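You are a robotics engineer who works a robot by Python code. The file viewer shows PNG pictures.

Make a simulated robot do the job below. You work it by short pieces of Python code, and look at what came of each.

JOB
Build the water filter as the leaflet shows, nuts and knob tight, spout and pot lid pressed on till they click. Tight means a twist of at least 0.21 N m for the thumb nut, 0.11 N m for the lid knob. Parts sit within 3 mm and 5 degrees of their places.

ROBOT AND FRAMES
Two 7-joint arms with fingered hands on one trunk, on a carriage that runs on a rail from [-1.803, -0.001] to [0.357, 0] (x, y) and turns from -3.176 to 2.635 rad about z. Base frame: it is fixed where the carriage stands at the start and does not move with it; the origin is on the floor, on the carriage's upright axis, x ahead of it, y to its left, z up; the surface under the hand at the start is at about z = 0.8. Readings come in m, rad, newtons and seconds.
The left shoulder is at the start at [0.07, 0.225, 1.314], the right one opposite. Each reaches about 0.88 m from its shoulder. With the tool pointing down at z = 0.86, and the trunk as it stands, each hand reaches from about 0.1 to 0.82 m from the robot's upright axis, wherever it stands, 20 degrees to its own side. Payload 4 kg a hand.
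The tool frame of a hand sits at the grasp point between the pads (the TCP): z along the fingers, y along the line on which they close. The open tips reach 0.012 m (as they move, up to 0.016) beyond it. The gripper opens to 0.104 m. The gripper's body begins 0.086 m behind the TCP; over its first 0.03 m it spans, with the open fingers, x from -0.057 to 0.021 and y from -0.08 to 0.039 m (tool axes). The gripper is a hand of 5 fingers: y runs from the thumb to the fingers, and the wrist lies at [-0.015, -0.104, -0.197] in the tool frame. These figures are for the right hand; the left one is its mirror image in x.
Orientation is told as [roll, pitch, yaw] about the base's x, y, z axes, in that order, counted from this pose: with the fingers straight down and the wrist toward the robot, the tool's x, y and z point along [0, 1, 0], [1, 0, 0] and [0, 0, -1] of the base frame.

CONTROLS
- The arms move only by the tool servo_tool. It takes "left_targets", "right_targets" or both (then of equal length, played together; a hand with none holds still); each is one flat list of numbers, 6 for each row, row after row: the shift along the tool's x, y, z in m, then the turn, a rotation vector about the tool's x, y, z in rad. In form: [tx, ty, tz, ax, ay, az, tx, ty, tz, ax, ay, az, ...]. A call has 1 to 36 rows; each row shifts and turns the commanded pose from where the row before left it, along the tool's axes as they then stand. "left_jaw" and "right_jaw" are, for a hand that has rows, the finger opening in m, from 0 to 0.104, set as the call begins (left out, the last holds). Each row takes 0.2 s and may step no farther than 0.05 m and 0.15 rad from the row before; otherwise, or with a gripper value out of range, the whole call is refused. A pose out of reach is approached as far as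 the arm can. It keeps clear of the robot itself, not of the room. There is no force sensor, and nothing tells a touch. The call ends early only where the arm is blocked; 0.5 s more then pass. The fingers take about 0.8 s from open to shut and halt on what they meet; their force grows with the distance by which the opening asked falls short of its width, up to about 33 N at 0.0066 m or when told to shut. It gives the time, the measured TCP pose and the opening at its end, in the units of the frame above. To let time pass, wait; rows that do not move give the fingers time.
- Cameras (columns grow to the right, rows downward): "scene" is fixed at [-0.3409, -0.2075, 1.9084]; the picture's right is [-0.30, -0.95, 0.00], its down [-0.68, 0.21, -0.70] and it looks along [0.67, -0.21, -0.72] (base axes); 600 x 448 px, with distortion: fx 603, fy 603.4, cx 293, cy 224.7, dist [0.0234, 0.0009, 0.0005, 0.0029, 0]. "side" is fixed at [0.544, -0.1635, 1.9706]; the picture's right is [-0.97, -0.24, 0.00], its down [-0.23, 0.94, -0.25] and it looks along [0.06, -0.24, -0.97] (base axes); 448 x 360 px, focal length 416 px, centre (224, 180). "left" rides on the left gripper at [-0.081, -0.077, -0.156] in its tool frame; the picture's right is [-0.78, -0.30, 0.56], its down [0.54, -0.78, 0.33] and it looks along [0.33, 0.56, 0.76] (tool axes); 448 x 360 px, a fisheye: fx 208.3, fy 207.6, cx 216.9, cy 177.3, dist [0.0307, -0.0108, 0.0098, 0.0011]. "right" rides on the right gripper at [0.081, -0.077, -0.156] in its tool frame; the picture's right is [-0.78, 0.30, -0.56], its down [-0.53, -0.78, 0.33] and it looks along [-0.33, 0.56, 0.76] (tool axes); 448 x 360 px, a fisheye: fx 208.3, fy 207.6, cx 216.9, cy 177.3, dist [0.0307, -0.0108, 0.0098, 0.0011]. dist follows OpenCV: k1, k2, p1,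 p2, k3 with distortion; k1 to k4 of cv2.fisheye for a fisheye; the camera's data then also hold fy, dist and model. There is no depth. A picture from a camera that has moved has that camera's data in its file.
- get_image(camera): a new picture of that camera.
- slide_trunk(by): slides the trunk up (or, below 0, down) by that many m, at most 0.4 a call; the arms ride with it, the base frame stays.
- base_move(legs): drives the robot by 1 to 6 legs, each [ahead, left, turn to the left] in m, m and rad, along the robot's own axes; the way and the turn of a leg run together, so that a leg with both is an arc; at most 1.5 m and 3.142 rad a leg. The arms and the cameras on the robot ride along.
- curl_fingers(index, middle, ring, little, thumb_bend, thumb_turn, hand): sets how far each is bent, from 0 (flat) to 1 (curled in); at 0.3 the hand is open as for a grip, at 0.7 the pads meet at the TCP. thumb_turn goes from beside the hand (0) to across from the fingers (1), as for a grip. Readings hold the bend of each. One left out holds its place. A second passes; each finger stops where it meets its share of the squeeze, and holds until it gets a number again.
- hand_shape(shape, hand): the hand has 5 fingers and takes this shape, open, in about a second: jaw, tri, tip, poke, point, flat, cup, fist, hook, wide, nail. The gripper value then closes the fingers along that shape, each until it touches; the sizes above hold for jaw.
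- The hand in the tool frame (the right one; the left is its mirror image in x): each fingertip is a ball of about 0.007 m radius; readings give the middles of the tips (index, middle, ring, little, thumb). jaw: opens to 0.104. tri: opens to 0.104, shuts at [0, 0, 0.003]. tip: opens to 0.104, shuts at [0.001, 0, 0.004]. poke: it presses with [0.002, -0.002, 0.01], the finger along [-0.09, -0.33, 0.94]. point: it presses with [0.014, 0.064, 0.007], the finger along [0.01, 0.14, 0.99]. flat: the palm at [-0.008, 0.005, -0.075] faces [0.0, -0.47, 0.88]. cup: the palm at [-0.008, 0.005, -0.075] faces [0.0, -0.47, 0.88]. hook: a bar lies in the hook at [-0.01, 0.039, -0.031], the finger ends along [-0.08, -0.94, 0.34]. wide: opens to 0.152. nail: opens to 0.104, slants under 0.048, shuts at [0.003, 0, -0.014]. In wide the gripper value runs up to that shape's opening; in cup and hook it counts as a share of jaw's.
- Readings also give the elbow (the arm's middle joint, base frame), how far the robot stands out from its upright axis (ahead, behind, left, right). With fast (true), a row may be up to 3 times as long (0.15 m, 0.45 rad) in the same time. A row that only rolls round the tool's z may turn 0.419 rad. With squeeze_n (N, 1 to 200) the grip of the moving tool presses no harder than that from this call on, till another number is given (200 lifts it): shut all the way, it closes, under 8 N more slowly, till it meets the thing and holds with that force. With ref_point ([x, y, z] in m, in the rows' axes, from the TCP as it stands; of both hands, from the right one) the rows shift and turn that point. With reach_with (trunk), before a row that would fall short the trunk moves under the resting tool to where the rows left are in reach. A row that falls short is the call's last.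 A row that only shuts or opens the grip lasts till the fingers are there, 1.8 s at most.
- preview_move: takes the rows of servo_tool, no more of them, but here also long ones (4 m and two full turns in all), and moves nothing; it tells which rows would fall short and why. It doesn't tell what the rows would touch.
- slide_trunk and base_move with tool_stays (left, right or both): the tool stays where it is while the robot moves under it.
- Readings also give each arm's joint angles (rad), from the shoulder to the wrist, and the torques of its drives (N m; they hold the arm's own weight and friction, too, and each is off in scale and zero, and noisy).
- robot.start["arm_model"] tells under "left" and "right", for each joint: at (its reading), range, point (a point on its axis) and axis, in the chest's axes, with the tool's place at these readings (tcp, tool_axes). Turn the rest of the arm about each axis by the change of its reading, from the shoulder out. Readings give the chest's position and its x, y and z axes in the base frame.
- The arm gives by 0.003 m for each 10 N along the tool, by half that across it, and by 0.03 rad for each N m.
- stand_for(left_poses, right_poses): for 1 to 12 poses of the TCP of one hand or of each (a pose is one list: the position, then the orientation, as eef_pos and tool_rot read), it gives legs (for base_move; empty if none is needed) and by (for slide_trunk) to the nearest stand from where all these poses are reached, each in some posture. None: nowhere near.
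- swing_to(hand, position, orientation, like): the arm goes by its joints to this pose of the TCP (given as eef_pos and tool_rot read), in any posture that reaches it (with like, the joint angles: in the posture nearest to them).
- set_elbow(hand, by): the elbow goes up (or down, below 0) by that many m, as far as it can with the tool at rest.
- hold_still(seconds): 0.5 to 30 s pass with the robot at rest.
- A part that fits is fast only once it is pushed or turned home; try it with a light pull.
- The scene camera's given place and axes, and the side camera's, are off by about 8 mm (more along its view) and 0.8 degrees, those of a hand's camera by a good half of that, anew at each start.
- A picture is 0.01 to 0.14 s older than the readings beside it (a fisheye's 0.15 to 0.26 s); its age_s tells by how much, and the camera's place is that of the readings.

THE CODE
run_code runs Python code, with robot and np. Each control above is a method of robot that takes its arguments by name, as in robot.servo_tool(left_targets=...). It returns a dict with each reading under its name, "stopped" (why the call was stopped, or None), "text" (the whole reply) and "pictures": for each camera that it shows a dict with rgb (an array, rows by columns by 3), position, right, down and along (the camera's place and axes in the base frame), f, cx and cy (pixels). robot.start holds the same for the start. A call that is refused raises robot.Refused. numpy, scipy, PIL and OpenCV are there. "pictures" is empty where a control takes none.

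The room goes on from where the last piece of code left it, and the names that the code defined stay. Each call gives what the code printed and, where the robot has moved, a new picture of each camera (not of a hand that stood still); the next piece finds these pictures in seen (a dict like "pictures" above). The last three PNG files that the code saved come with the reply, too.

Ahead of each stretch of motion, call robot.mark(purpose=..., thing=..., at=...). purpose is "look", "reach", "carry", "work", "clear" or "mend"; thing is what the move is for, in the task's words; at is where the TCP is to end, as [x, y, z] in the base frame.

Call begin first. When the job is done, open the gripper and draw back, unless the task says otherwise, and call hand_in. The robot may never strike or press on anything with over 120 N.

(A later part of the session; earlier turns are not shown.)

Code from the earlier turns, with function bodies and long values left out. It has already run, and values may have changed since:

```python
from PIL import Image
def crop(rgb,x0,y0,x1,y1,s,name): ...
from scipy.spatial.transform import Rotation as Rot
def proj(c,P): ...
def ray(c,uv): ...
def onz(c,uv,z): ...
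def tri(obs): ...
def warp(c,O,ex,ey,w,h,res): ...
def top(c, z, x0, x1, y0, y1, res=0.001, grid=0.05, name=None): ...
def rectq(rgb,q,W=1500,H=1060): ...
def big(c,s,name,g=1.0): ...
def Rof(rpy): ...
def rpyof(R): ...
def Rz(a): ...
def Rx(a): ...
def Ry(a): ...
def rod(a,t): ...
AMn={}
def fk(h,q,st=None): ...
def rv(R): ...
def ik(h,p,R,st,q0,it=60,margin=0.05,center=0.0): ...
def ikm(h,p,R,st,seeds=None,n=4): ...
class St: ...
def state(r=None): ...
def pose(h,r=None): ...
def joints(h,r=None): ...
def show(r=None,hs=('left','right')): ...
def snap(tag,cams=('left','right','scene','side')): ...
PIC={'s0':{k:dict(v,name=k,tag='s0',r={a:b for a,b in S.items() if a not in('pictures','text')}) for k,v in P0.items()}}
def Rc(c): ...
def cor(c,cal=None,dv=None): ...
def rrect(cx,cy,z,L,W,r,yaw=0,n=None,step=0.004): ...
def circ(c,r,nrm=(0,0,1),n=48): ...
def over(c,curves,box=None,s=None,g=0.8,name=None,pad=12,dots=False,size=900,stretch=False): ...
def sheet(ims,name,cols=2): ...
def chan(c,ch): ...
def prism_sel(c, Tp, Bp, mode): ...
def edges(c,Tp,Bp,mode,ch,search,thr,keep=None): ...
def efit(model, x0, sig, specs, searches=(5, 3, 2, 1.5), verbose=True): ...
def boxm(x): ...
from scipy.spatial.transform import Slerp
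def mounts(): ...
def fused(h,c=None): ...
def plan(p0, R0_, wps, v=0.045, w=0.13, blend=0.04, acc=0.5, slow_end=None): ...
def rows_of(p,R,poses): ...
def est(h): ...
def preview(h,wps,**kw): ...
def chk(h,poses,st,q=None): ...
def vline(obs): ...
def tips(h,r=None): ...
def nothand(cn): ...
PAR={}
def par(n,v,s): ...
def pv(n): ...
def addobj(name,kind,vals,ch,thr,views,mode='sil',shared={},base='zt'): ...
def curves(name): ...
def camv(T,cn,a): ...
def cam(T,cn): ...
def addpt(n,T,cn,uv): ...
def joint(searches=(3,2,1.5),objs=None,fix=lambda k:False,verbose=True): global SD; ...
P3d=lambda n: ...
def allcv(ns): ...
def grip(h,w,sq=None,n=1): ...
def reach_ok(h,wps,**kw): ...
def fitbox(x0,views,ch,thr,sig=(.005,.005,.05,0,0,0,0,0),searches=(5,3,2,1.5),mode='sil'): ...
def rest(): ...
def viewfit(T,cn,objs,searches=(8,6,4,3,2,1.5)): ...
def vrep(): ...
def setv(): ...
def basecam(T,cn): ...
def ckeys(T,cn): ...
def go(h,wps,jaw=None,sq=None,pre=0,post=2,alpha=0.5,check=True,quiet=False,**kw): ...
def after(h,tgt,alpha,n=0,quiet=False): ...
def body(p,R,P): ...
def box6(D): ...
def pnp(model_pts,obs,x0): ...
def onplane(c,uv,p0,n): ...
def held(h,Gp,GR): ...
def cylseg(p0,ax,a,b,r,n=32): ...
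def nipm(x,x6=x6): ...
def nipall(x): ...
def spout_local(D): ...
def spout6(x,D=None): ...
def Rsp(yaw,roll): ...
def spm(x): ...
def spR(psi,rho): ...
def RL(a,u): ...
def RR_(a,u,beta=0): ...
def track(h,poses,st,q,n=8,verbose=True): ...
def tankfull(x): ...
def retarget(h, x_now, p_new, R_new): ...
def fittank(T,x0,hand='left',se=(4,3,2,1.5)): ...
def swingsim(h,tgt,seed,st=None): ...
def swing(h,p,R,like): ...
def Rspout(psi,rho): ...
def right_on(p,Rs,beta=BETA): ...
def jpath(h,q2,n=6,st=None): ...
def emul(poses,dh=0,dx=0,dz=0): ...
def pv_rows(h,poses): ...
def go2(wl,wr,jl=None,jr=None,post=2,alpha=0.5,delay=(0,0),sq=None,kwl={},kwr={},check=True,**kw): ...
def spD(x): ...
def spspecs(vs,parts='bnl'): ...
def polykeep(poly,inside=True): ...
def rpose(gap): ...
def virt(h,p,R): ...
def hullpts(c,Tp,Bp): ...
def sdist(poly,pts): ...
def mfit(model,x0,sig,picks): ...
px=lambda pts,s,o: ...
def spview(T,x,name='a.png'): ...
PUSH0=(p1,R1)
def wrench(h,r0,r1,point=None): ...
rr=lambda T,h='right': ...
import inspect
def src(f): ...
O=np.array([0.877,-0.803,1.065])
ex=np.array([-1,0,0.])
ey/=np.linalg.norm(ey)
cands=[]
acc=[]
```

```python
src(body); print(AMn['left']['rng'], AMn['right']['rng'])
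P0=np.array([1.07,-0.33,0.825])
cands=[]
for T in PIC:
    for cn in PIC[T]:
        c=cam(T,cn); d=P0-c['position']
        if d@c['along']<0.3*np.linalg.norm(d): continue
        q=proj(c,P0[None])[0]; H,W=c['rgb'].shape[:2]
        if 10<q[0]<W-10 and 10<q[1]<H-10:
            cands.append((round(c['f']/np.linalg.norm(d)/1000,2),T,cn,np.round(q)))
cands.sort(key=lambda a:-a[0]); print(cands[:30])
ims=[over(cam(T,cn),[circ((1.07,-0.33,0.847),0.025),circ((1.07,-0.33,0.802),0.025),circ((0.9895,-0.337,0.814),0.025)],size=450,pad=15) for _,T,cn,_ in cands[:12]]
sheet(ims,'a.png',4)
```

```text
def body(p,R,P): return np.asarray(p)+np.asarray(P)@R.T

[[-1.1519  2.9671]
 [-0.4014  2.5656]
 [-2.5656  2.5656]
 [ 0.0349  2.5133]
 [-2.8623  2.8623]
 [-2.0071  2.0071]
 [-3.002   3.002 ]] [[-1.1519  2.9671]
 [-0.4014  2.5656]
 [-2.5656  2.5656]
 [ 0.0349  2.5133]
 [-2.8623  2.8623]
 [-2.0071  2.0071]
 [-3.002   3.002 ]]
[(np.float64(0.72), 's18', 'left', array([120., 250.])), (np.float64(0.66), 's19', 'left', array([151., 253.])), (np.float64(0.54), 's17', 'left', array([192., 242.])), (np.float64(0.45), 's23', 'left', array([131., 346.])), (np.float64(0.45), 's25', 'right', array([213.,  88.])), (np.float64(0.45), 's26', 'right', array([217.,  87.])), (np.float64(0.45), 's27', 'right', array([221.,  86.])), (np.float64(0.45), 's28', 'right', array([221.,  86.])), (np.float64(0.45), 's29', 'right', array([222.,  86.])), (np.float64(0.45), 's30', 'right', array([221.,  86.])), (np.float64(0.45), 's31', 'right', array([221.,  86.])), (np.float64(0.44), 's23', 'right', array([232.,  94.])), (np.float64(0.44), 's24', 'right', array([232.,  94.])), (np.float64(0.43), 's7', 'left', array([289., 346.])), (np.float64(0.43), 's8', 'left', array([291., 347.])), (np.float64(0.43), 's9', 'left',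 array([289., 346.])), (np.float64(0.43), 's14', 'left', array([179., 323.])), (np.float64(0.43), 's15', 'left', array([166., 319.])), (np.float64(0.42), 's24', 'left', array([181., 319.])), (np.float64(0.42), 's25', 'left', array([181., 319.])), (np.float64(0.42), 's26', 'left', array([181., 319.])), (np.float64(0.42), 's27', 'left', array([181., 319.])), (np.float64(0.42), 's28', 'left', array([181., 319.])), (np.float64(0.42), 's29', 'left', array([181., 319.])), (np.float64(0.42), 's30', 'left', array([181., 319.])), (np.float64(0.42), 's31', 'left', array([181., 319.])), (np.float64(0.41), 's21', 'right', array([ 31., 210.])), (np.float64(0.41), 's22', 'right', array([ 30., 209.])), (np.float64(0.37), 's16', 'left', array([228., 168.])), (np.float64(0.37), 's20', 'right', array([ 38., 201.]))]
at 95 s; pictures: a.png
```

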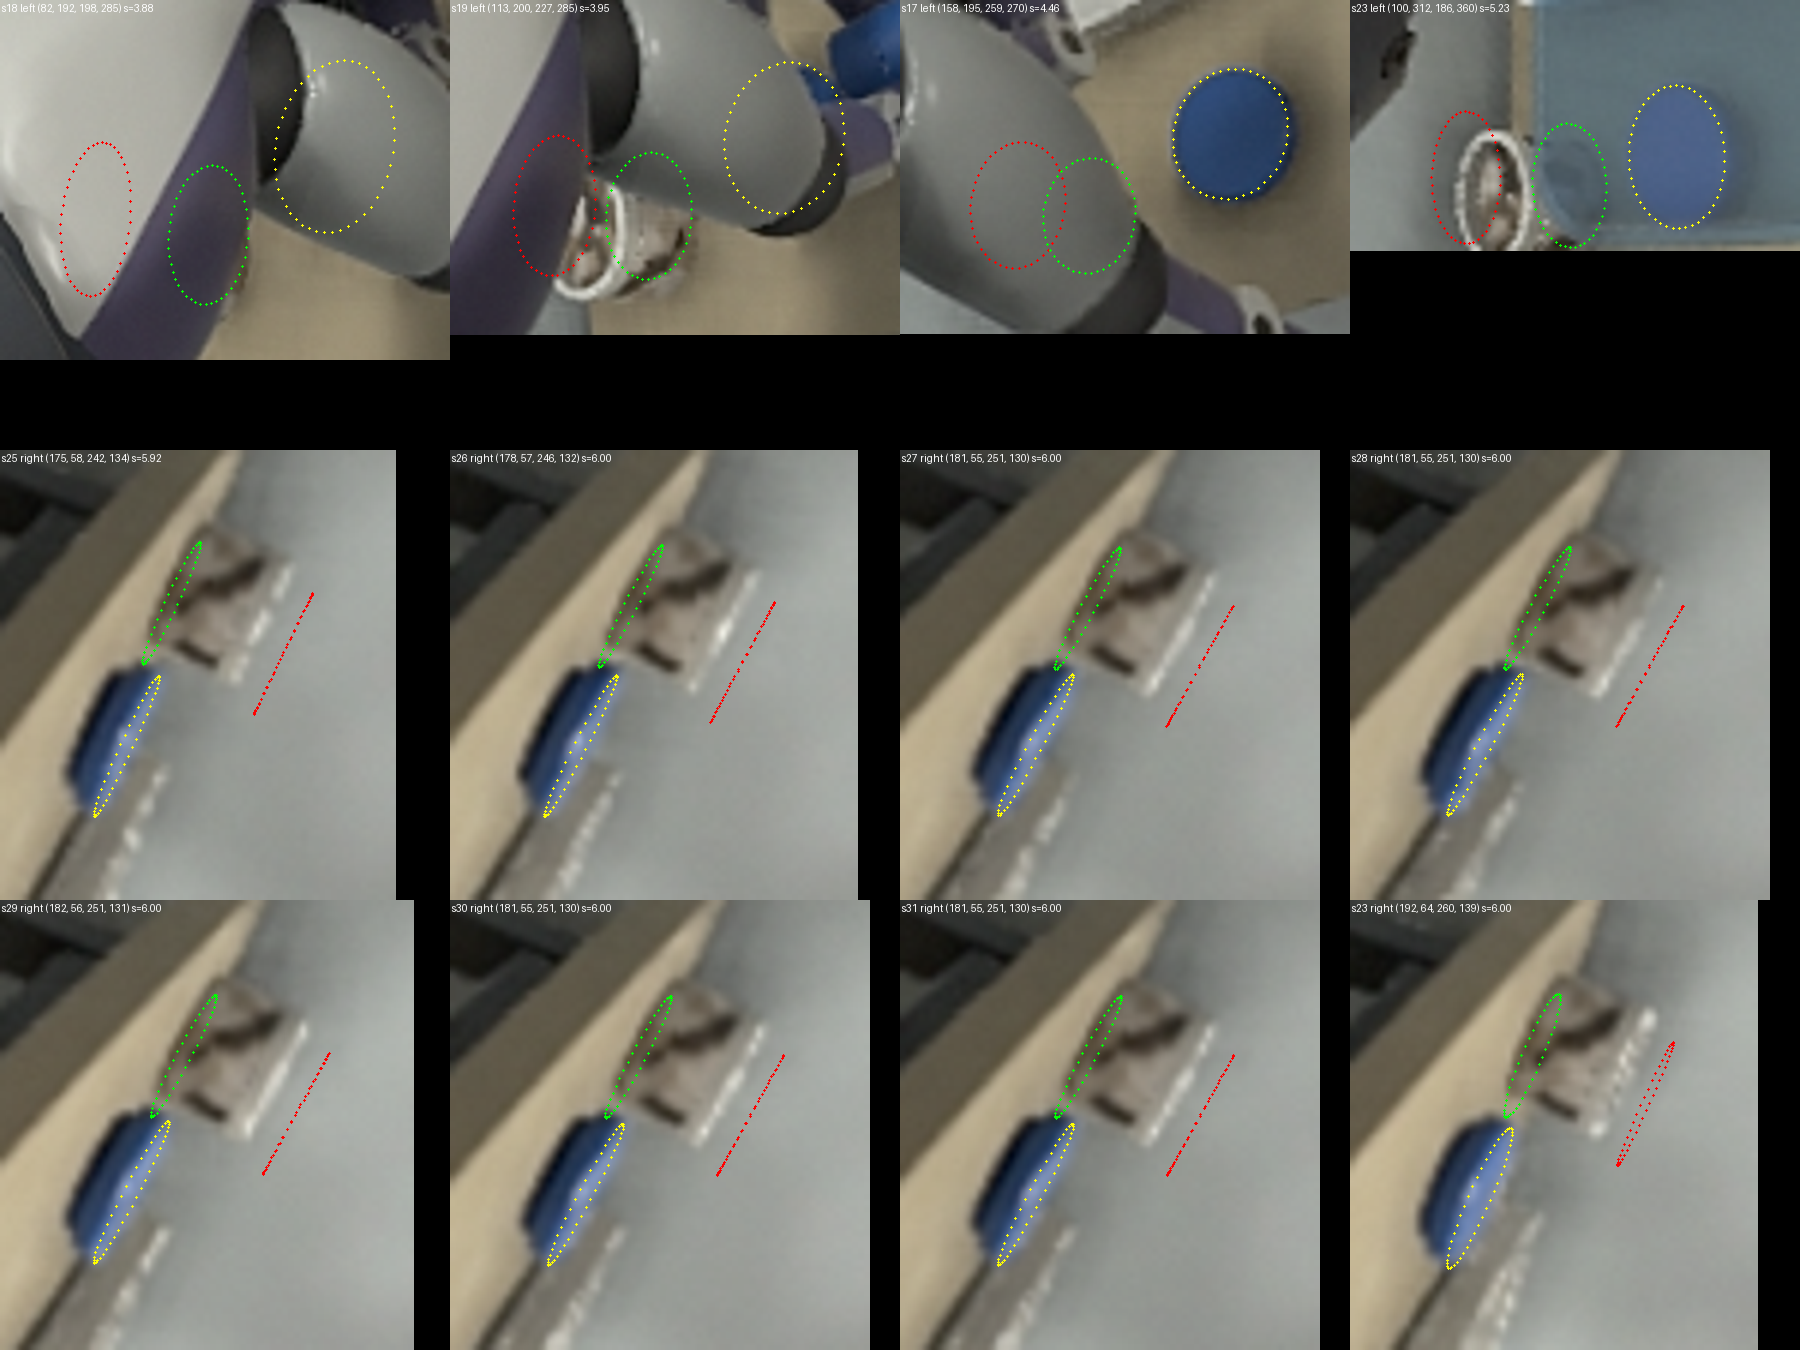

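```python
print(pv('zt'), [pv('PL.'+k) for k in 'xyhr' if 'PL.'+k in PAR])
def potm(x): return {'rim':(circ((x[0],x[1],x[2]),x[3]),circ((x[0],x[1],x[2]-0.003),x[3])),'body':(circ((x[0],x[1],x[2]-0.003),x[4]),circ((x[0],x[1],x[5]),x[4]))}
xp=np.array([1.068,-0.322,0.836,0.025,0.024,0.802])
V=[('s31','side'),('s0','side'),('s31','right'),('s19','left'),('s23','left'),('s16','left'),('s0','scene'),('s16','scene'),('s22','right'),('s1','left'),('s16','right'),('s12','left')]
M=potm(xp)
ims=[]
for T,cn in V:
    try: ims.append(over(cam(T,cn),[M['rim'][0],M['body'][1]],size=450,pad=10))
    except Exception as e: print(T,cn,e)
sheet(ims,'a.png',4)
```

```text
0.8039857123431825 [np.float64(0.9893632917302078), np.float64(-0.33675747478413276), np.float64(0.004490198001245042), np.float64(0.025106619061157655)]
s12 left height and width must be > 0
at 95 s; pictures: a.png
```

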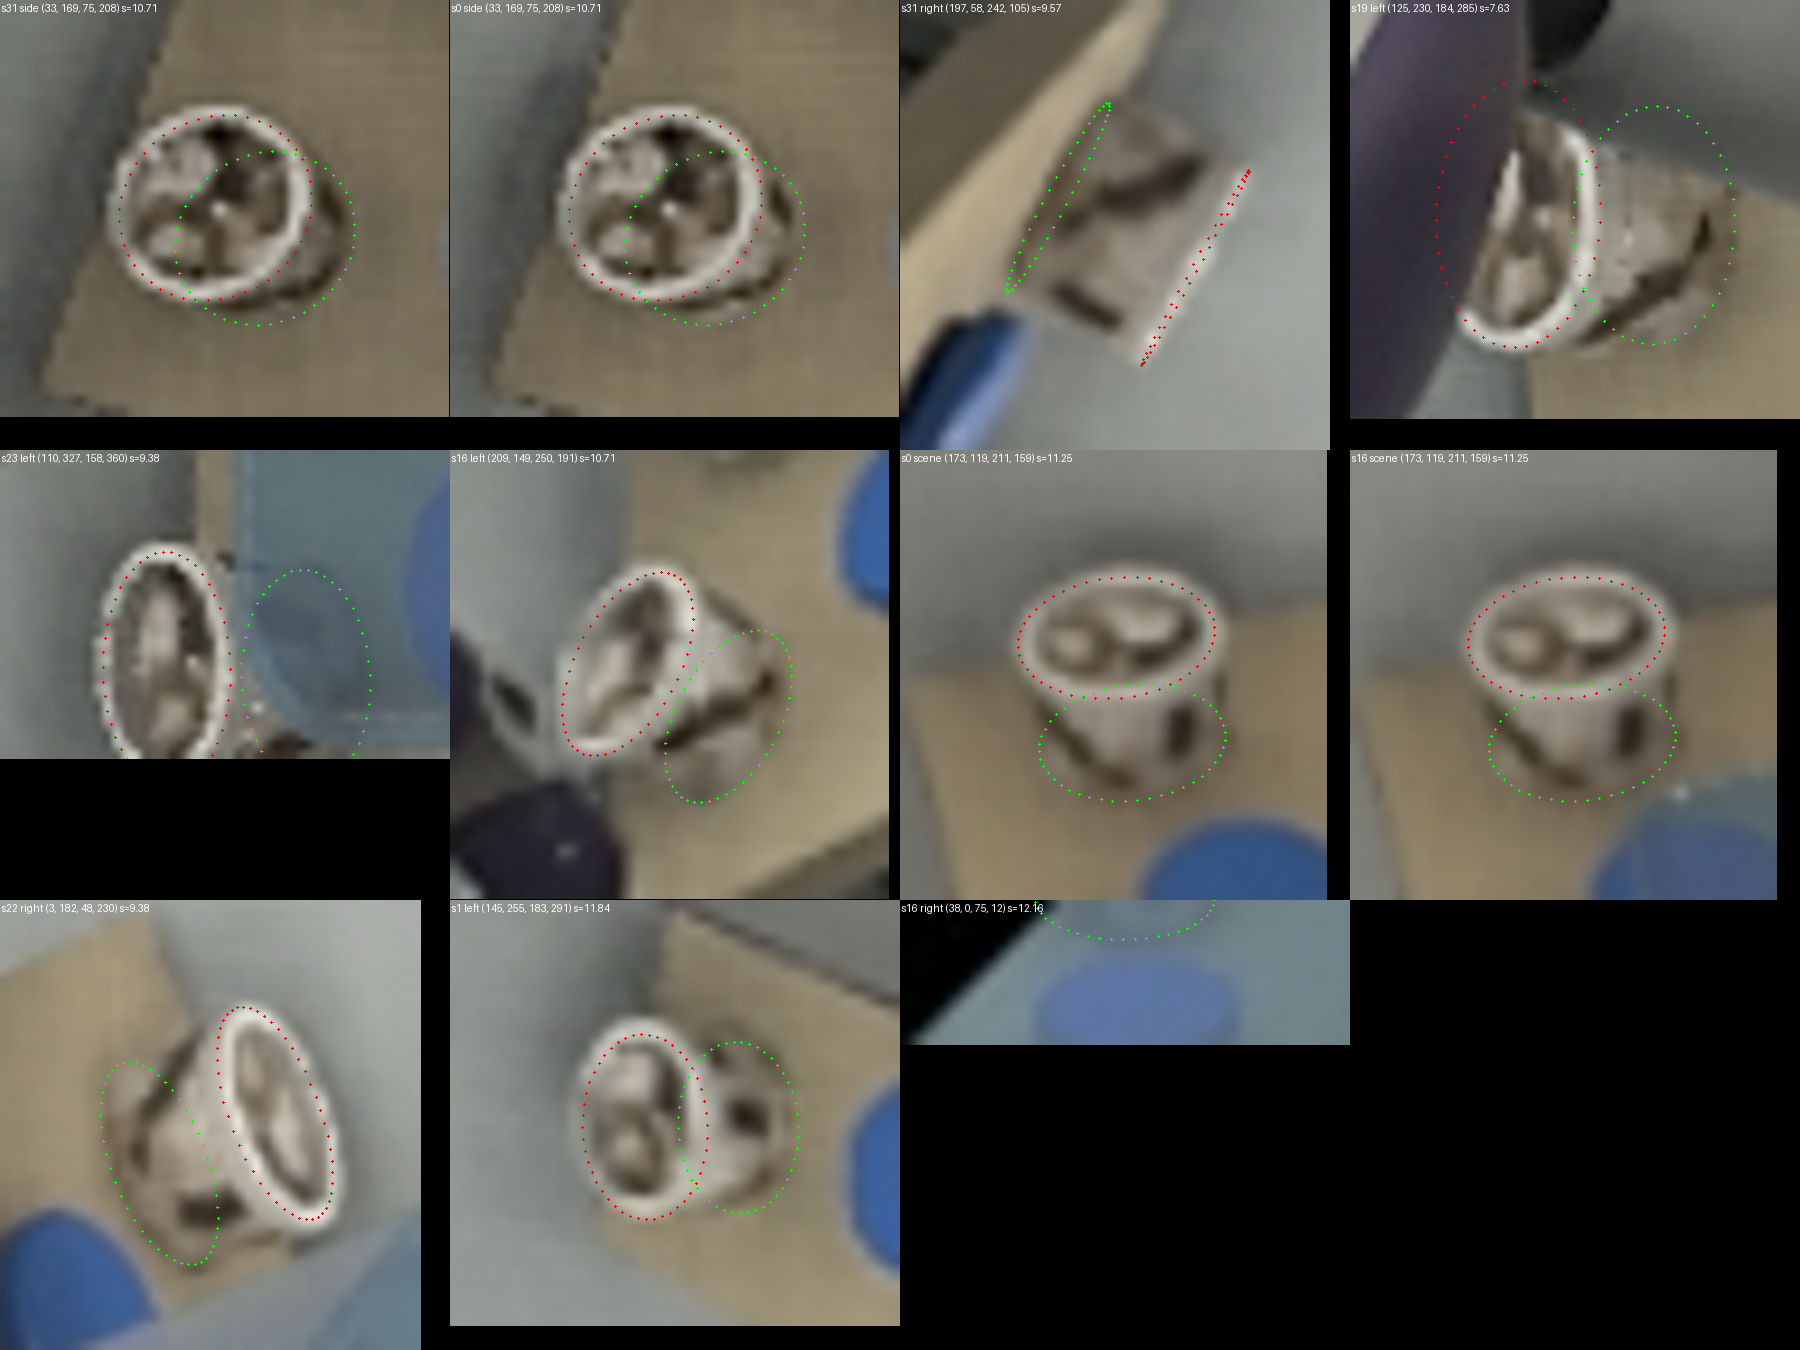

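```python
def handm(h,shape,w):
    # balls (x,y,z,r) in tool frame
    B=[]
    def seg(a,b,ra,rb,n=4):
        for t in np.linspace(0,1,n): B.append(np.r_[(1-t)*np.array(a)+t*np.array(b),(1-t)*ra+t*rb])
    xm=[0.012,-0.008,-0.028,-0.047]
    xt={'jaw':[0.006,-0.011,-0.028,-0.043],'wide':[0.006,-0.011,-0.028,-0.043],'tri':[0.0087,-0.0087,None,None],'tip':[0.001,None,None,None],'nail':[0.001,None,None,None]}[shape]
    for i in range(4):
        m=[xm[i],0.025,-0.066-(0.008 if i==3 else 0)]
        if xt[i] is None:
            p=[xm[i]+0.002,0.031,-0.022-(0.008 if i==3 else 0)]; t=[xm[i]+0.004,0.0,-0.035]
        else:
            zt=0.0035-(0.017 if i==3 else 0)-max(0,w-0.104)*0.35
            p=[(xm[i]+xt[i])/2,0.033+0.31*w,-0.028-0.05*w-(0.012 if i==3 else 0)]; t=[xt[i],w/2+0.007,zt]
        seg(m,p,0.0105,0.009); seg(p,t,0.009,0.007,5)
    for x in np.linspace(-0.042,0.008,4): seg([x,0.02,-0.078],[x*0.8-0.003,-0.055,-0.125],0.016,0.02,6)
    zt=0.003-max(0,w-0.104)*0.35
    a=[0,-w/2-0.008,zt]; b=[0.001,-0.022-0.35*w,-0.028]; c=[0.002,-0.03-0.22*w,-0.06]; d=[0.004,-0.035,-0.10]
    seg(a,b,0.007,0.009); seg(b,c,0.009,0.014); seg(c,d,0.014,0.018)
    seg([-0.015,-0.066,-0.14],[-0.015,-0.104,-0.197],0.036,0.045,3)
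    seg([0.081,-0.077,-0.156],[0.088,-0.09,-0.173],0.02,0.022,2)
    B=np.array(B)
    if h=='left': B[:,0]*=-1
    return B
def handw(h,shape,w,p,R):
    B=handm(h,shape,w); return np.c_[np.asarray(p)+B[:,:3]@R.T,B[:,3]]
def drawhand(c,B,size=900,box=None):
    cv=[]
    for b in B:
        d=b[:3]-c['position']; cv.append(circ(b[:3],b[3],d/np.linalg.norm(d))[::2])
    return over(c,[np.vstack(cv)],size=size,box=box)
ims=[]
for T,cn,h,sh in [('s22','right','left','tip'),('s22','left','right','tri'),('s20','right','left','tip'),('s31','right','left','tip'),('s31','left','left','tip'),('s31','right','right','tri')]:
    r=PIC[T][cn]['r']; p,R=pose(h,r); print(T,h,r[h+'_gripper_width'],r[h+'_fingertips'])
    B=handw(h,sh,r[h+'_gripper_width'],p,R)
    if cn==h: B=B[:-5]
    ims.append(drawhand(cam(T,cn),B,size=600))
sheet(ims,'a.png',3)
```

```text
s22 left 0.0405 [[-0.0001, 0.0271, 0.0042], [0.0089, -0.0041, -0.0473], [0.0247, -0.0062, -0.0568], [0.0365, -0.0085, -0.0634], [-0.0012, -0.0276, 0.0039]]
s22 right 0.0124 [[0.0088, 0.014, 0.0036], [-0.01, 0.0133, 0.0037], [-0.025, -0.0045, -0.0657], [-0.0371, -0.0059, -0.0712], [-0.0013, -0.0139, 0.0019]]
s20 left 0.0169 [[-0.0003, 0.0161, 0.0037], [0.0076, -0.0018, -0.0585], [0.0256, -0.0047, -0.0656], [0.037, -0.0062, -0.0693], [-0.0005, -0.0152, 0.003]]
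s31 left 0.0016 [[-0.0015, 0.0048, 0.0038], [0.0085, -0.0019, -0.0593], [0.025, -0.0039, -0.0655], [0.0368, -0.0059, -0.0704], [0.0005, -0.0073, 0.0018]]
s31 left 0.0016 [[-0.0015, 0.0048, 0.0038], [0.0085, -0.0019, -0.0593], [0.025, -0.0039, -0.0655], [0.0368, -0.0059, -0.0704], [0.0005, -0.0073, 0.0018]]
s31 right 0.011 [[0.0093, 0.0147, 0.0033], [-0.0081, 0.0119, 0.004], [-0.0249, -0.0044, -0.0658], [-0.0371, -0.0059, -0.0712], [-0.0002, -0.0143, 0.0025]]
at 95 s; pictures: a.png
```

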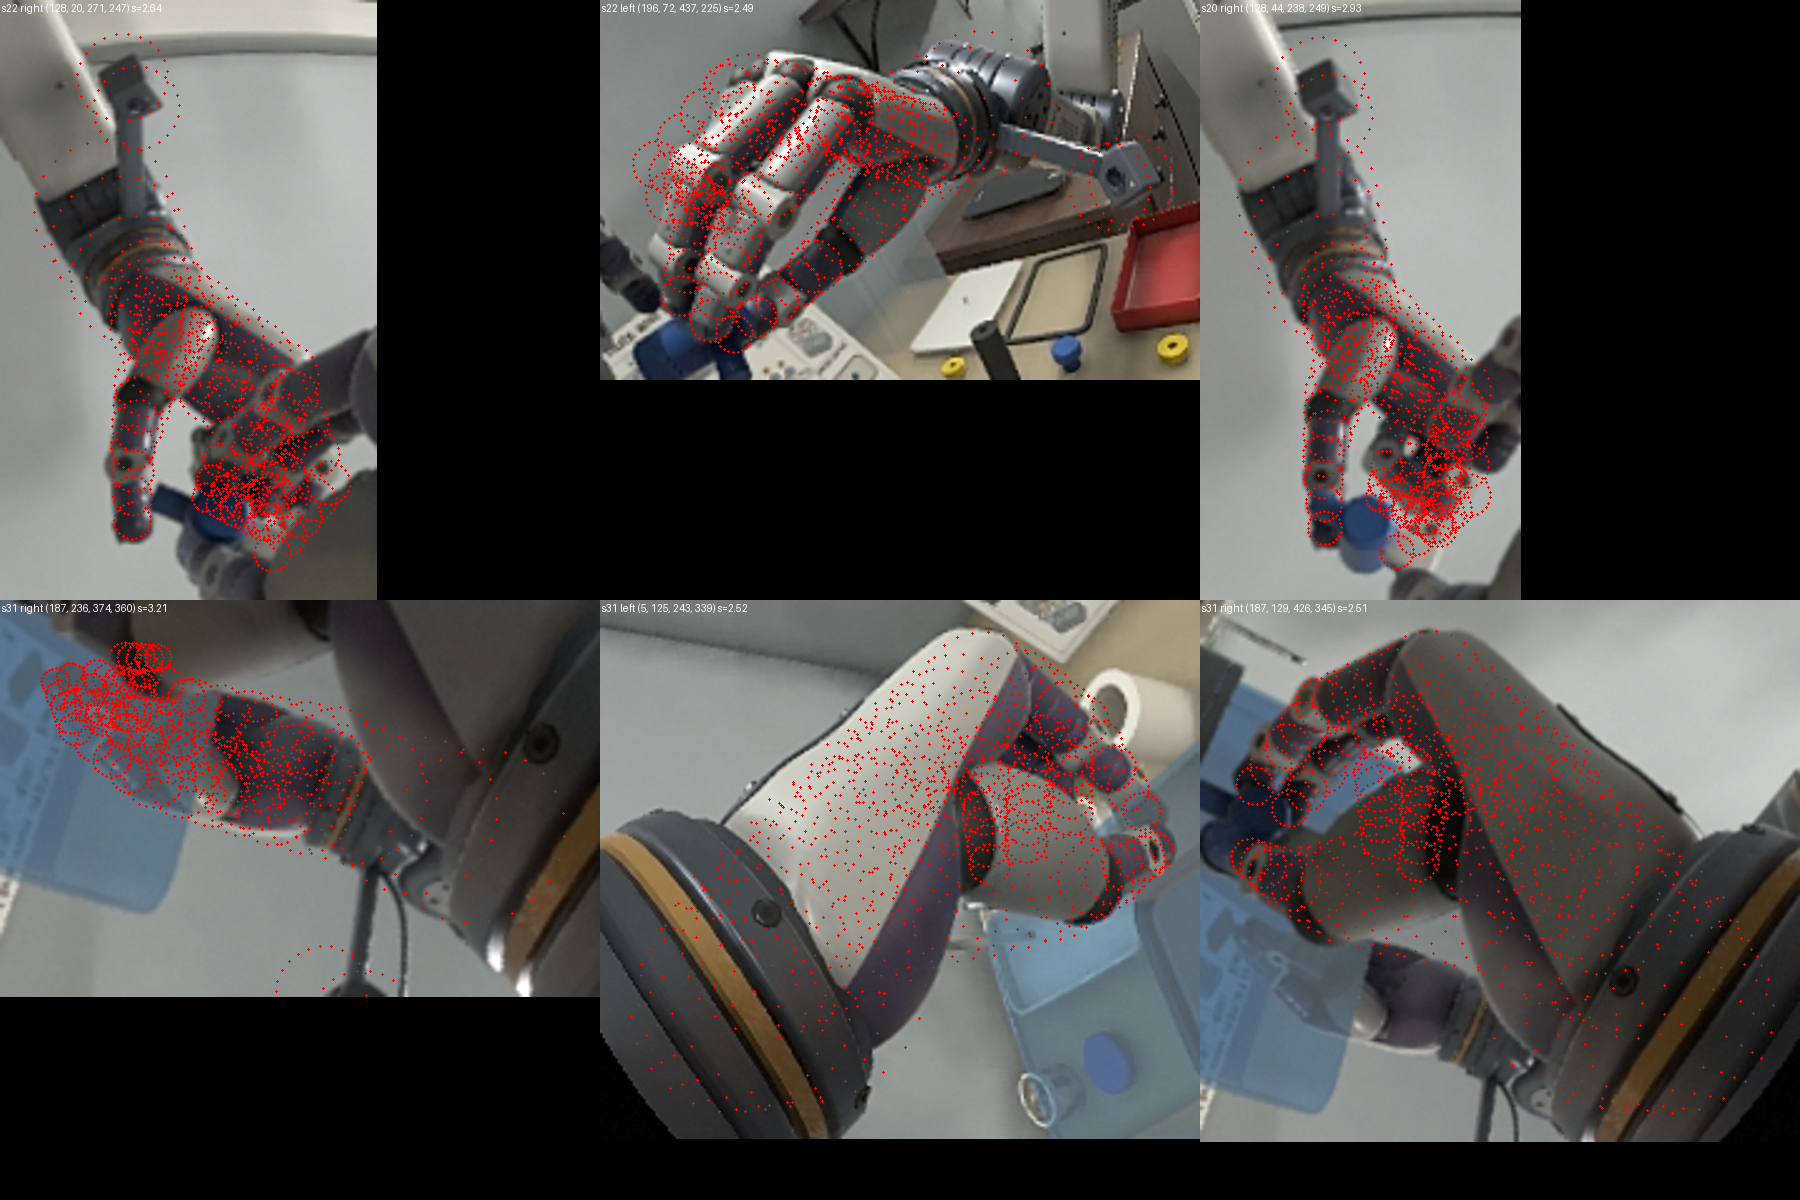

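```python
s_=inspect.getsource(handm).replace("p=[xm[i]+0.002,0.031,-0.022-(0.008 if i==3 else 0)]; t=[xm[i]+0.004,0.0,-0.035]","p=[xm[i]+0.002,0.018,-0.032-(0.008 if i==3 else 0)]; t=[xm[i]+0.004,-0.008,-0.05]")
exec(s_)
def sd_rrect(P,c,L,W,r,yaw=0):
    d=(P[:,:2]-np.array(c[:2]))@Rz(yaw)[:2,:2]; q=np.abs(d)-[L/2-r,W/2-r]
    return np.linalg.norm(np.maximum(q,0),axis=1)+np.minimum(q.max(1),0)-r
def clr_wall(B,c,L,W,r,z0,z1,t=0.003,yaw=0):
    s=sd_rrect(B,c,L,W,r,yaw); dr=np.maximum(np.abs(s+t/2)-t/2,0); dz=np.maximum(np.maximum(B[:,2]-z1,z0-B[:,2]),0)
    return np.hypot(dr,dz)-B[:,3]
def clr_cyl(B,c,r,z0,z1):
    dr=np.maximum(np.linalg.norm(B[:,:2]-np.array(c[:2]),axis=1)-r,0); dz=np.maximum(np.maximum(B[:,2]-z1,z0-B[:,2]),0)
    return np.hypot(dr,dz)-B[:,3]
TK=np.array([0.7533,-0.366])
def Rg(psi,tau=0,pit=0): return Rof([0,0,psi])@Rx(pit)@Ry(tau)
POT=np.array([1.069,-0.3225,0.836])
st=state(); qL=joints('left')
for tau in (0.1,0.2,0.3):
    for psi in (-1.9,-1.57,-1.3,-1.1):
        R=Rg(psi,tau); p=np.r_[POT[:2],0.822]-R[:,2]*0.0035
        B=handw('left','tri',0.066,p,R); q,e,er,pts=ik('left',p,R,st,qL,center=0.05)
        print('tau',tau,'psi',psi,'maxx %.3f'%(B[:,0]+B[:,3]).max(),'ik %.3f %.3f'%(e,er),np.round(q,2),'elb',np.round(pts[3],2))
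for tau in (0.1,0.2,0.3):
    for psi in (-1.57,-1.1,-0.9,-0.7,-0.5,-0.3,0):
        R=Rg(psi,tau); p=np.r_[TK,0.874]-R[:,2]*0.0035
        B=handw('left','tri',0.062,p,R); q,e,er,pts=ik('left',p,R,st,qL,center=0.05); c=clr_wall(B,TK,0.1896,0.1146,0.017,0.85,0.959)
        print('tau',tau,'psi',psi,'clr %.3f'%c.min(),np.argmin(c),'ik %.3f %.3f'%(e,er),np.round(q,2),'elb',np.round(pts[3],2))
```

```text
tau 0.1 psi -1.9 maxx 1.143 ik 0.024 0.035 [ 1.05  0.31 -0.84  0.38  1.53 -1.   -1.47] elb [ 0.83 -0.02  1.12]
tau 0.1 psi -1.57 maxx 1.119 ik 0.000 0.000 [ 1.06  0.28 -0.86  0.36  1.45 -0.84 -1.14] elb [ 0.83 -0.02  1.12]
tau 0.1 psi -1.3 maxx 1.124 ik 0.000 0.000 [ 0.97  0.37 -0.91  0.65  1.16 -0.74 -0.55] elb [0.83 0.01 1.1 ]
tau 0.1 psi -1.1 maxx 1.126 ik 0.000 0.000 [ 0.94  0.39 -0.91  0.75  0.9  -0.73 -0.15] elb [0.83 0.02 1.09]
tau 0.2 psi -1.9 maxx 1.124 ik 0.027 0.064 [ 1.16  0.17 -0.66  0.08  1.45 -0.95 -1.75] elb [ 0.82 -0.06  1.16]
tau 0.2 psi -1.57 maxx 1.113 ik 0.000 0.000 [ 0.99  0.38 -0.94  0.6   1.35 -0.75 -0.97] elb [0.83 0.01 1.11]
tau 0.2 psi -1.3 maxx 1.117 ik 0.000 0.000 [ 0.95  0.41 -0.97  0.76  1.   -0.7  -0.4 ] elb [0.83 0.02 1.1 ]
tau 0.2 psi -1.1 maxx 1.118 ik 0.000 0.000 [ 0.93  0.39 -0.95  0.81  0.74 -0.74 -0.02] elb [0.83 0.02 1.09]
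tau 0.3 psi -1.9 maxx 1.105 ik 0.000 0.000 [ 1.02  0.34 -0.91  0.47  1.57 -0.84 -1.53] elb [ 0.83 -0.    1.11]
tau 0.3 psi -1.57 maxx 1.108 ik 0.000 0.000 [ 0.96  0.43 -1.02  0.75  1.23 -0.66 -0.82] elb [0.84 0.03 1.1 ]
tau 0.3 psi -1.3 maxx 1.112 ik 0.000 0.000 [ 0.93  0.42 -1.01  0.85  0.83 -0.68 -0.25] elb [0.83 0.03 1.09]
tau 0.3 psi -1.1 maxx 1.113 ik 0.000 0.000 [ 0.92  0.39 -0.99  0.86  0.58 -0.75  0.08] elb [0.83 0.02 1.09]
tau 0.1 psi -1.57 clr -0.007 3 ik 0.000 0.000 [ 0.75  0.42 -1.1   1.69  0.61 -1.09  0.24] elb [0.8  0.05 1.05]
tau 0.1 psi -1.1 clr -0.007 3 ik 0.000 0.000 [ 0.71  0.32 -1.1   1.71  0.26 -1.34  0.74] elb [0.78 0.03 1.03]
tau 0.1 psi -0.9 clr -0.004 3 ik 0.000 0.000 [ 0.69  0.26 -1.09  1.69  0.16 -1.47  0.91] elb [0.77 0.02 1.02]
tau 0.1 psi -0.7 clr 0.001 3 ik 0.000 0.000 [ 0.68  0.19 -1.08  1.65  0.07 -1.59  1.06] elb [0.75 0.   1.02]
tau 0.1 psi -0.5 clr 0.008 3 ik 0.000 0.000 [ 0.67  0.12 -1.06  1.59 -0.   -1.71  1.19] elb [ 0.74 -0.01  1.02]
tau 0.1 psi -0.3 clr 0.009 35 ik 0.000 0.000 [ 0.67  0.05 -1.03  1.51 -0.06 -1.81  1.32] elb [ 0.72 -0.03  1.01]
tau 0.1 psi 0 clr 0.005 36 ik 0.000 0.000 [ 0.68 -0.05 -0.97  1.38 -0.14 -1.95  1.51] elb [ 0.7  -0.06  1.02]
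tau 0.2 psi -1.57 clr -0.007 3 ik 0.000 0.000 [ 0.76  0.41 -1.15  1.72  0.48 -1.12  0.28] elb [0.8  0.05 1.05]
tau 0.2 psi -1.1 clr -0.009 3 ik 0.000 0.000 [ 0.73  0.29 -1.15  1.7   0.19 -1.41  0.74] elb [0.78 0.02 1.03]
tau 0.2 psi -0.9 clr -0.006 3 ik 0.000 0.000 [ 0.72  0.22 -1.14  1.66  0.11 -1.54  0.9 ] elb [0.76 0.   1.03]
tau 0.2 psi -0.7 clr -0.001 3 ik 0.000 0.000 [ 0.71  0.15 -1.12  1.6   0.04 -1.66  1.03] elb [ 0.75 -0.01  1.02]
tau 0.2 psi -0.5 clr 0.005 3 ik 0.000 0.000 [ 0.71  0.08 -1.1   1.52 -0.01 -1.77  1.16] elb [ 0.73 -0.03  1.02]
tau 0.2 psi -0.3 clr 0.009 54 ik 0.000 0.000 [ 0.71  0.01 -1.06  1.43 -0.06 -1.87  1.29] elb [ 0.72 -0.05  1.02]
tau 0.2 psi 0 clr 0.010 30 ik 0.000 0.000 [ 0.62 -0.18 -0.81  1.28 -0.36 -1.95  1.32] elb [ 0.65 -0.08  1.01]
tau 0.3 psi -1.57 clr -0.007 3 ik 0.000 0.000 [ 0.76  0.39 -1.19  1.74  0.36 -1.16  0.32] elb [0.8  0.04 1.05]
tau 0.3 psi -1.1 clr -0.009 3 ik 0.000 0.000 [ 0.75  0.25 -1.2   1.68  0.13 -1.48  0.73] elb [0.77 0.01 1.03]
tau 0.3 psi -0.9 clr -0.008 3 ik 0.000 0.000 [ 0.74  0.18 -1.19  1.62  0.06 -1.6   0.88] elb [ 0.76 -0.01  1.03]
tau 0.3 psi -0.7 clr -0.004 3 ik 0.000 0.000 [ 0.74  0.11 -1.16  1.54  0.01 -1.72  1.01] elb [ 0.74 -0.03  1.03]
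tau 0.3 psi -0.5 clr 0.001 54 ik 0.000 0.000 [ 0.75  0.04 -1.14  1.45 -0.03 -1.83  1.13] elb [ 0.73 -0.05  1.03]
tau 0.3 psi -0.3 clr 0.002 54 ik 0.000 0.000 [ 0.76 -0.04 -1.1   1.34 -0.05 -1.91  1.25] elb [ 0.71 -0.07  1.03]
tau 0.3 psi 0 clr 0.003 56 ik 0.000 0.000 [ 0.62 -0.27 -0.72  1.16 -0.49 -1.96  1.21] elb [ 0.63 -0.09  1.02]
at 95 s; pictures: none, as the robot has not moved
```

```python
for tau in (0.15,0.25):
    for psi in (-3.7,-3.5,-3.3,-3.14,-2.9,-2.7,-0.6,-0.45,-0.3):
        R=Rg(psi,tau); out=[]
        for z in (0.874,1.0):
            p=np.r_[TK,z]-R[:,2]*0.0035
            seed=qL if psi>-2 else np.array([0.9,0.6,-1.0,1.6,1.5,-1.2,-1.8])
            q,e,er,pts=ik('left',p,R,st,seed,center=0.05); out.append('ik %.3f %.3f '%(e,er)+str(np.round(q,2))+str(np.round(pts[3],2)))
        B=handw('left','tri',0.062,np.r_[TK,0.874]-R[:,2]*0.0035,R); c=clr_wall(B,TK,0.1896,0.1146,0.017,0.85,0.959)
        print('tau',tau,'psi',psi,'clr %.3f'%c.min(),np.argmin(c),*out)
```

```text
tau 0.15 psi -3.7 clr 0.005 3 ik 0.000 0.000 [ 1.13  0.03 -1.27  0.7   1.64 -1.76 -2.34][ 0.78 -0.1   1.13] ik 0.000 0.000 [ 1.28  0.12 -1.23  0.95  1.79 -1.88 -2.11][ 0.81 -0.09  1.19]
tau 0.15 psi -3.5 clr 0.012 35 ik 0.000 0.000 [ 1.09  0.11 -1.22  0.83  1.65 -1.66 -2.14][ 0.79 -0.08  1.12] ik 0.000 0.000 [ 1.25  0.18 -1.18  1.05  1.79 -1.78 -1.91][ 0.82 -0.07  1.17]
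tau 0.15 psi -3.3 clr 0.011 30 ik 0.000 0.000 [ 1.04  0.18 -1.18  0.96  1.65 -1.56 -1.93][ 0.8  -0.05  1.11] ik 0.000 0.000 [ 1.2   0.25 -1.13  1.15  1.77 -1.68 -1.72][ 0.83 -0.05  1.16]
tau 0.15 psi -3.14 clr 0.007 30 ik 0.000 0.000 [ 1.    0.23 -1.14  1.06  1.62 -1.47 -1.77][ 0.81 -0.03  1.1 ] ik 0.000 0.000 [ 1.17  0.29 -1.1   1.24  1.73 -1.6  -1.56][ 0.84 -0.03  1.15]
tau 0.15 psi -2.9 clr 0.004 27 ik 0.000 0.000 [ 0.95  0.3  -1.1   1.2   1.56 -1.34 -1.52][ 0.81 -0.01  1.09] ik 0.000 0.000 [ 1.12  0.35 -1.07  1.37  1.66 -1.47 -1.31][ 0.84 -0.01  1.14]
tau 0.15 psi -2.7 clr 0.002 27 ik 0.000 0.000 [ 0.9   0.35 -1.08  1.31  1.48 -1.23 -1.3 ][0.82 0.01 1.08] ik 0.000 0.000 [ 1.08  0.4  -1.05  1.47  1.57 -1.37 -1.09][0.85 0.01 1.13]
tau 0.15 psi -0.6 clr 0.003 3 ik 0.000 0.000 [ 0.7   0.14 -1.09  1.59  0.02 -1.68  1.11][ 0.74 -0.01  1.02] ik 0.000 0.000 [ 0.92  0.14 -1.06  1.75  0.23 -1.95  1.1 ][ 0.78 -0.05  1.08]
tau 0.15 psi -0.45 clr 0.009 3 ik 0.000 0.000 [ 0.69  0.08 -1.07  1.54 -0.02 -1.77  1.21][ 0.73 -0.03  1.02] ik 0.000 0.000 [ 1.16  0.18 -1.32  1.7   0.51 -1.94  1.47][ 0.82 -0.06  1.14]
tau 0.15 psi -0.3 clr 0.012 35 ik 0.000 0.000 [ 0.69  0.03 -1.05  1.47 -0.06 -1.84  1.3 ][ 0.72 -0.04  1.02] ik 0.000 0.000 [ 1.32  0.17 -1.5   1.63  0.73 -1.92  1.73][ 0.82 -0.08  1.19]
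tau 0.25 psi -3.7 clr 0.002 3 ik 0.000 0.000 [ 1.1   0.09 -1.23  0.78  1.67 -1.72 -2.38][ 0.79 -0.08  1.13] ik 0.000 0.000 [ 1.25  0.17 -1.19  1.01  1.81 -1.84 -2.15][ 0.82 -0.07  1.18]
tau 0.25 psi -3.5 clr 0.005 54 ik 0.000 0.000 [ 1.05  0.17 -1.19  0.92  1.67 -1.61 -2.17][ 0.8  -0.06  1.11] ik 0.000 0.000 [ 1.21  0.24 -1.14  1.13  1.8  -1.73 -1.95][ 0.83 -0.05  1.16]
tau 0.25 psi -3.3 clr 0.008 54 ik 0.000 0.000 [ 1.    0.24 -1.14  1.05  1.65 -1.5  -1.97][ 0.81 -0.03  1.1 ] ik 0.000 0.000 [ 1.16  0.3  -1.1   1.24  1.76 -1.62 -1.75][ 0.84 -0.03  1.15]
tau 0.25 psi -3.14 clr 0.008 55 ik 0.000 0.000 [ 0.96  0.29 -1.11  1.15  1.62 -1.4  -1.81][ 0.81 -0.01  1.09] ik 0.000 0.000 [ 1.13  0.34 -1.07  1.33  1.72 -1.53 -1.59][ 0.84 -0.02  1.14]
tau 0.25 psi -2.9 clr 0.004 70 ik 0.000 0.000 [ 0.9   0.35 -1.08  1.29  1.53 -1.26 -1.55][0.82 0.01 1.08] ik 0.000 0.000 [ 1.08  0.4  -1.04  1.46  1.63 -1.4  -1.34][0.85 0.01 1.13]
tau 0.25 psi -2.7 clr -0.002 70 ik 0.000 0.000 [ 0.86  0.39 -1.07  1.4   1.43 -1.15 -1.31][0.82 0.03 1.07] ik 0.000 0.000 [ 1.04  0.44 -1.03  1.56  1.52 -1.3  -1.11][0.85 0.02 1.13]
tau 0.25 psi -0.6 clr 0.000 3 ik 0.000 0.000 [ 0.73  0.09 -1.13  1.53  0.   -1.75  1.08][ 0.74 -0.03  1.03] ik 0.000 0.000 [ 1.16  0.17 -1.33  1.69  0.48 -1.93  1.3 ][ 0.81 -0.07  1.14]
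tau 0.25 psi -0.45 clr 0.004 54 ik 0.000 0.000 [ 0.73  0.04 -1.11  1.46 -0.03 -1.82  1.18][ 0.73 -0.05  1.03] ik 0.000 0.000 [ 1.3   0.15 -1.49  1.63  0.67 -1.93  1.54][ 0.82 -0.08  1.19]
tau 0.25 psi -0.3 clr 0.006 54 ik 0.000 0.000 [ 0.74 -0.01 -1.08  1.39 -0.06 -1.89  1.27][ 0.71 -0.06  1.03] ik 0.000 0.000 [ 1.38  0.11 -1.58  1.55  0.81 -1.94  1.71][ 0.81 -0.1   1.21]
at 95 s; pictures: none, as the robot has not moved
```

```python
qR=joints('right'); pR0,RR0=PUSH0[0]+[0,-0.006,0],PUSH0[1]
back=(pR0+[0,0.045,0.005],RR0)
o=track('right',[back],st,qR); qb=o[-1][1]
for psi in (-0.9,-0.5,-0.1,0.3):
    tgt=(np.array([0.575,-0.31,0.95]),Rg(psi))
    q2,e,er,pts=ik('right',*tgt,st,np.array([0.2,0.5,-0.6,2.1,0.5,-1.4,0.]),center=0.05); print(psi,np.round(q2,2),e,np.round(pts[3],2))
    for t in np.linspace(0,1,7):
        pp,RR,pts,_=fk('right',qb+(q2-qb)*t,st); B=handw('right','tri',0.04,pp,RR)
        print('   tcp',np.round(pp,3),'z',np.round(RR[:,2],2),'elbow',np.round(pts[3],2),'wrist',np.round(pts[5],2),'clr tank %.3f'%clr_wall(B,TK,0.1896,0.1146,0.017,0.8,0.959).min(),'spout %.3f'%clr_cyl(B,(0.753,-0.283),0.022,0.858,0.915).min(),'minz %.3f'%(B[:,2]-B[:,3]).min())
```

```text
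right [ 0.753 -0.224  0.892] err 0.000 [ 0.16 -0.21 -1.21  1.4  -1.27 -1.35  0.02] elbow [ 0.35 -0.19  0.95] wrist [ 0.64 -0.04  0.96]
-0.9 [ 0.07  0.14 -0.73  2.39 -0.37 -1.91  0.7 ] 2.8553788596212717e-05 [ 0.26 -0.26  0.94]
   tcp [ 0.753 -0.224  0.892] z [ 0.05 -0.97 -0.25] elbow [ 0.35 -0.19  0.95] wrist [ 0.64 -0.04  0.96] clr tank 0.073 spout 0.032 minz 0.828
   tcp [ 0.722 -0.256  0.886] z [-0.08 -0.87 -0.49] elbow [ 0.34 -0.2   0.95] wrist [ 0.63 -0.08  0.99] clr tank 0.035 spout -0.007 minz 0.864
   tcp [ 0.691 -0.28   0.885] z [-0.15 -0.71 -0.68] elbow [ 0.32 -0.21  0.94] wrist [ 0.62 -0.12  1.02] clr tank 0.006 spout -0.009 minz 0.872
   tcp [ 0.662 -0.295  0.891] z [-0.17 -0.52 -0.83] elbow [ 0.31 -0.23  0.94] wrist [ 0.6  -0.15  1.05] clr tank -0.009 spout 0.012 minz 0.878
   tcp [ 0.633 -0.305  0.904] z [-0.15 -0.33 -0.93] elbow [ 0.29 -0.24  0.94] wrist [ 0.57 -0.19  1.08] clr tank -0.008 spout 0.052 minz 0.892
   tcp [ 0.605 -0.31   0.924] z [-0.08 -0.15 -0.99] elbow [ 0.27 -0.25  0.94] wrist [ 0.54 -0.22  1.12] clr tank 0.003 spout 0.094 minz 0.913
   tcp [ 0.575 -0.31   0.95 ] z [ 0. -0. -1.] elbow [ 0.26 -0.26  0.94] wrist [ 0.5  -0.24  1.15] clr tank 0.043 spout 0.134 minz 0.939
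-0.5 [ 0.13  0.34 -0.69  2.44  0.03 -1.75  0.55] 2.7004450526509e-05 [ 0.23 -0.33  0.95]
   tcp [ 0.753 -0.224  0.892] z [ 0.05 -0.97 -0.25] elbow [ 0.35 -0.19  0.95] wrist [ 0.64 -0.04  0.96] clr tank 0.073 spout 0.032 minz 0.828
   tcp [ 0.721 -0.264  0.872] z [-0.07 -0.86 -0.5 ] elbow [ 0.33 -0.21  0.94] wrist [ 0.63 -0.09  0.98] clr tank 0.027 spout -0.007 minz 0.856
   tcp [ 0.69  -0.292  0.863] z [-0.13 -0.7  -0.7 ] elbow [ 0.31 -0.23  0.94] wrist [ 0.61 -0.14  1.01] clr tank -0.005 spout -0.009 minz 0.849
   tcp [ 0.661 -0.309  0.868] z [-0.15 -0.51 -0.85] elbow [ 0.29 -0.26  0.94] wrist [ 0.59 -0.18  1.04] clr tank -0.016 spout 0.015 minz 0.855
   tcp [ 0.634 -0.318  0.886] z [-0.11 -0.31 -0.94] elbow [ 0.27 -0.28  0.94] wrist [ 0.56 -0.22  1.07] clr tank -0.009 spout 0.048 minz 0.874
   tcp [ 0.606 -0.318  0.915] z [-0.06 -0.14 -0.99] elbow [ 0.25 -0.3   0.95] wrist [ 0.52 -0.25  1.11] clr tank -0.003 spout 0.083 minz 0.903
   tcp [ 0.575 -0.31   0.95 ] z [ 0.  0. -1.] elbow [ 0.23 -0.33  0.95] wrist [ 0.48 -0.27  1.15] clr tank 0.035 spout 0.125 minz 0.939
-0.1 [ 0.21  0.51 -0.65  2.41  0.43 -1.55  0.32] 2.284685240156648e-05 [ 0.2  -0.38  0.98]
   tcp [ 0.753 -0.224  0.892] z [ 0.05 -0.97 -0.25] elbow [ 0.35 -0.19  0.95] wrist [ 0.64 -0.04  0.96] clr tank 0.073 spout 0.032 minz 0.828
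   tcp [ 0.721 -0.272  0.857] z [-0.06 -0.86 -0.5 ] elbow [ 0.33 -0.22  0.94] wrist [ 0.63 -0.1   0.97] clr tank 0.021 spout -0.008 minz 0.840
   tcp [ 0.69  -0.304  0.841] z [-0.12 -0.69 -0.71] elbow [ 0.31 -0.26  0.94] wrist [ 0.61 -0.16  0.99] clr tank -0.009 spout -0.009 minz 0.825
   tcp [ 0.663 -0.324  0.846] z [-0.12 -0.5  -0.86] elbow [ 0.28 -0.29  0.94] wrist [ 0.58 -0.22  1.03] clr tank -0.016 spout 0.016 minz 0.830
   tcp [ 0.638 -0.331  0.868] z [-0.09 -0.31 -0.95] elbow [ 0.25 -0.32  0.95] wrist [ 0.55 -0.26  1.06] clr tank -0.016 spout 0.046 minz 0.855
   tcp [ 0.61  -0.327  0.906] z [-0.04 -0.14 -0.99] elbow [ 0.23 -0.35  0.96] wrist [ 0.51 -0.3   1.1 ] clr tank -0.007 spout 0.074 minz 0.893
   tcp [ 0.575 -0.31   0.95 ] z [ 0.  0. -1.] elbow [ 0.2  -0.38  0.98] wrist [ 0.47 -0.31  1.15] clr tank 0.035 spout 0.120 minz 0.939
0.3 [ 0.31  0.62 -0.64  2.33  0.8  -1.42 -0.03] 1.6882599023488465e-05 [ 0.2  -0.42  1.01]
   tcp [ 0.753 -0.224  0.892] z [ 0.05 -0.97 -0.25] elbow [ 0.35 -0.19  0.95] wrist [ 0.64 -0.04  0.96] clr tank 0.073 spout 0.032 minz 0.828
   tcp [ 0.722 -0.277  0.844] z [-0.05 -0.86 -0.5 ] elbow [ 0.33 -0.23  0.94] wrist [ 0.63 -0.11  0.96] clr tank 0.017 spout -0.009 minz 0.825
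   tcp [ 0.692 -0.312  0.821] z [-0.11 -0.7  -0.7 ] elbow [ 0.31 -0.27  0.94] wrist [ 0.61 -0.18  0.98] clr tank -0.009 spout -0.009 minz 0.802
   tcp [ 0.666 -0.332  0.825] z [-0.12 -0.51 -0.85] elbow [ 0.28 -0.31  0.95] wrist [ 0.59 -0.24  1.01] clr tank -0.017 spout 0.018 minz 0.806
   tcp [ 0.641 -0.338  0.851] z [-0.08 -0.32 -0.94] elbow [ 0.25 -0.35  0.96] wrist [ 0.56 -0.3   1.05] clr tank -0.016 spout 0.042 minz 0.835
   tcp [ 0.613 -0.331  0.896] z [-0.03 -0.15 -0.99] elbow [ 0.23 -0.39  0.98] wrist [ 0.52 -0.33  1.1 ] clr tank -0.009 spout 0.069 minz 0.883
   tcp [ 0.575 -0.31   0.95 ] z [ 0.  0. -1.] elbow [ 0.2  -0.42  1.01] wrist [ 0.48 -0.36  1.15] clr tank 0.038 spout 0.120 minz 0.939
at 95 s; pictures: none, as the robot has not moved
```

```python
def clr_path(h,wps,shape,w,obs,**kw):
    p,R=est(h); ps=plan(p,R,wps,**{**kw,'v':0.015,'w':0.045}); out={}
    for n,f in obs.items():
        c=[f(handw(h,shape,w,p_,R_)).min() for p_,R_ in ps]; k=int(np.argmin(c)); out[n]=(round(float(c[k]),3),np.round(ps[k][0],3))
    print(h,len(ps),out)
OBS={'tank':lambda B:clr_wall(B,TK,0.1896,0.1146,0.017,0.85,0.959),'stand':lambda B:clr_wall(B,TK,0.205,0.128,0.02,0.8,0.86,0.06),'spout':lambda B:clr_cyl(B,(0.753,-0.283),0.02,0.858,0.915),'wall':lambda B:1.12-B[:,0]-B[:,3],
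 'rods':lambda B:np.minimum(clr_cyl(B,(1.0256,-0.464),0.004,0.8,0.914),clr_cyl(B,(0.938,-0.467),0.004,0.8,0.914))}
def mid(Ra,Rb_,t): return Slerp([0,1],Rot.from_matrix([Ra,Rb_]))(t).as_matrix()
Rr1=Rg(-0.3)
wr=[(pR0+[0,0.05,0.003],RR0),(np.array([0.68,-0.215,0.91]),mid(RR0,Rr1,0.35)),(np.array([0.60,-0.26,0.94]),mid(RR0,Rr1,0.8)),(np.array([0.57,-0.30,0.95]),Rr1)]
Rpot=Rg(-1.7,0.25); ppot=np.r_[POT[:2],0.822]-Rpot[:,2]*0.0035
pl,Rl=est('left')
wl=[(pl+[0,0,0.055],Rl),(np.array([0.90,-0.37,0.99]),mid(Rl,Rpot,0.6)),(ppot-Rpot[:,2]*0.07,Rpot)]
clr_path('right',wr,'tri',0.04,OBS); clr_path('left',wl,'tip',0.025,OBS)
print(pv_rows('right',plan(*est('right'),wr))); print(pv_rows('left',plan(*est('left'),wl)))
_=track('right',wr,st,qR); _=track('left',wl,st,qL)
```

```text
right 35 {'tank': (0.034, array([ 0.587, -0.277,  0.944])), 'stand': (0.041, array([ 0.753, -0.258,  0.887])), 'spout': (0.008, array([ 0.753, -0.258,  0.887])), 'wall': (0.314, array([ 0.753, -0.258,  0.887])), 'rods': (0.248, array([ 0.753, -0.258,  0.887]))}
left 28 {'tank': (0.011, array([ 0.754, -0.422,  0.945])), 'stand': (0.074, array([ 0.754, -0.422,  0.945])), 'spout': (0.096, array([ 0.754, -0.422,  0.945])), 'wall': (0.029, array([ 1.051, -0.32 ,  0.893])), 'rods': (0.088, array([ 0.962, -0.35 ,  0.95 ]))}
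every row is in reach
every row is in reach
  right [ 0.753 -0.219  0.89 ] err 0.000 [ 0.15 -0.21 -1.22  1.39 -1.28 -1.36  0.03] elbow [ 0.35 -0.18  0.95] wrist [ 0.64 -0.04  0.95]
  right [ 0.68  -0.215  0.91 ] err 0.000 [-0.05 -0.14 -1.09  1.87 -1.04 -1.42 -0.04] elbow [ 0.29 -0.16  0.94] wrist [ 0.58 -0.07  1.04]
  right [ 0.6  -0.26  0.94] err 0.000 [-0.08  0.03 -0.79  2.36 -0.41 -1.64  0.01] elbow [ 0.25 -0.2   0.93] wrist [ 0.5  -0.2   1.13]
  right [ 0.57 -0.3   0.95] err 0.000 [ 0.14  0.41 -0.67  2.46  0.19 -1.67  0.44] elbow [ 0.21 -0.34  0.96] wrist [ 0.47 -0.28  1.15]
  left [ 0.754 -0.422  0.993] err 0.000 [ 1.18  0.27 -1.29  1.6   0.77 -1.32  0.35] elbow [ 0.83 -0.04  1.15] wrist [ 0.72 -0.34  1.2 ]
  left [ 0.9  -0.37  0.99] err 0.000 [ 1.15  0.55 -1.19  1.51  1.   -1.07 -0.08] elbow [0.87 0.05 1.16] wrist [ 0.87 -0.27  1.19]
  left [ 1.051 -0.32   0.893] err 0.000 [ 0.99  0.52 -0.94  0.95  1.27 -0.88 -0.86] elbow [0.85 0.05 1.12] wrist [ 1.03 -0.21  1.09]
at 95 s; pictures: scene, side
```

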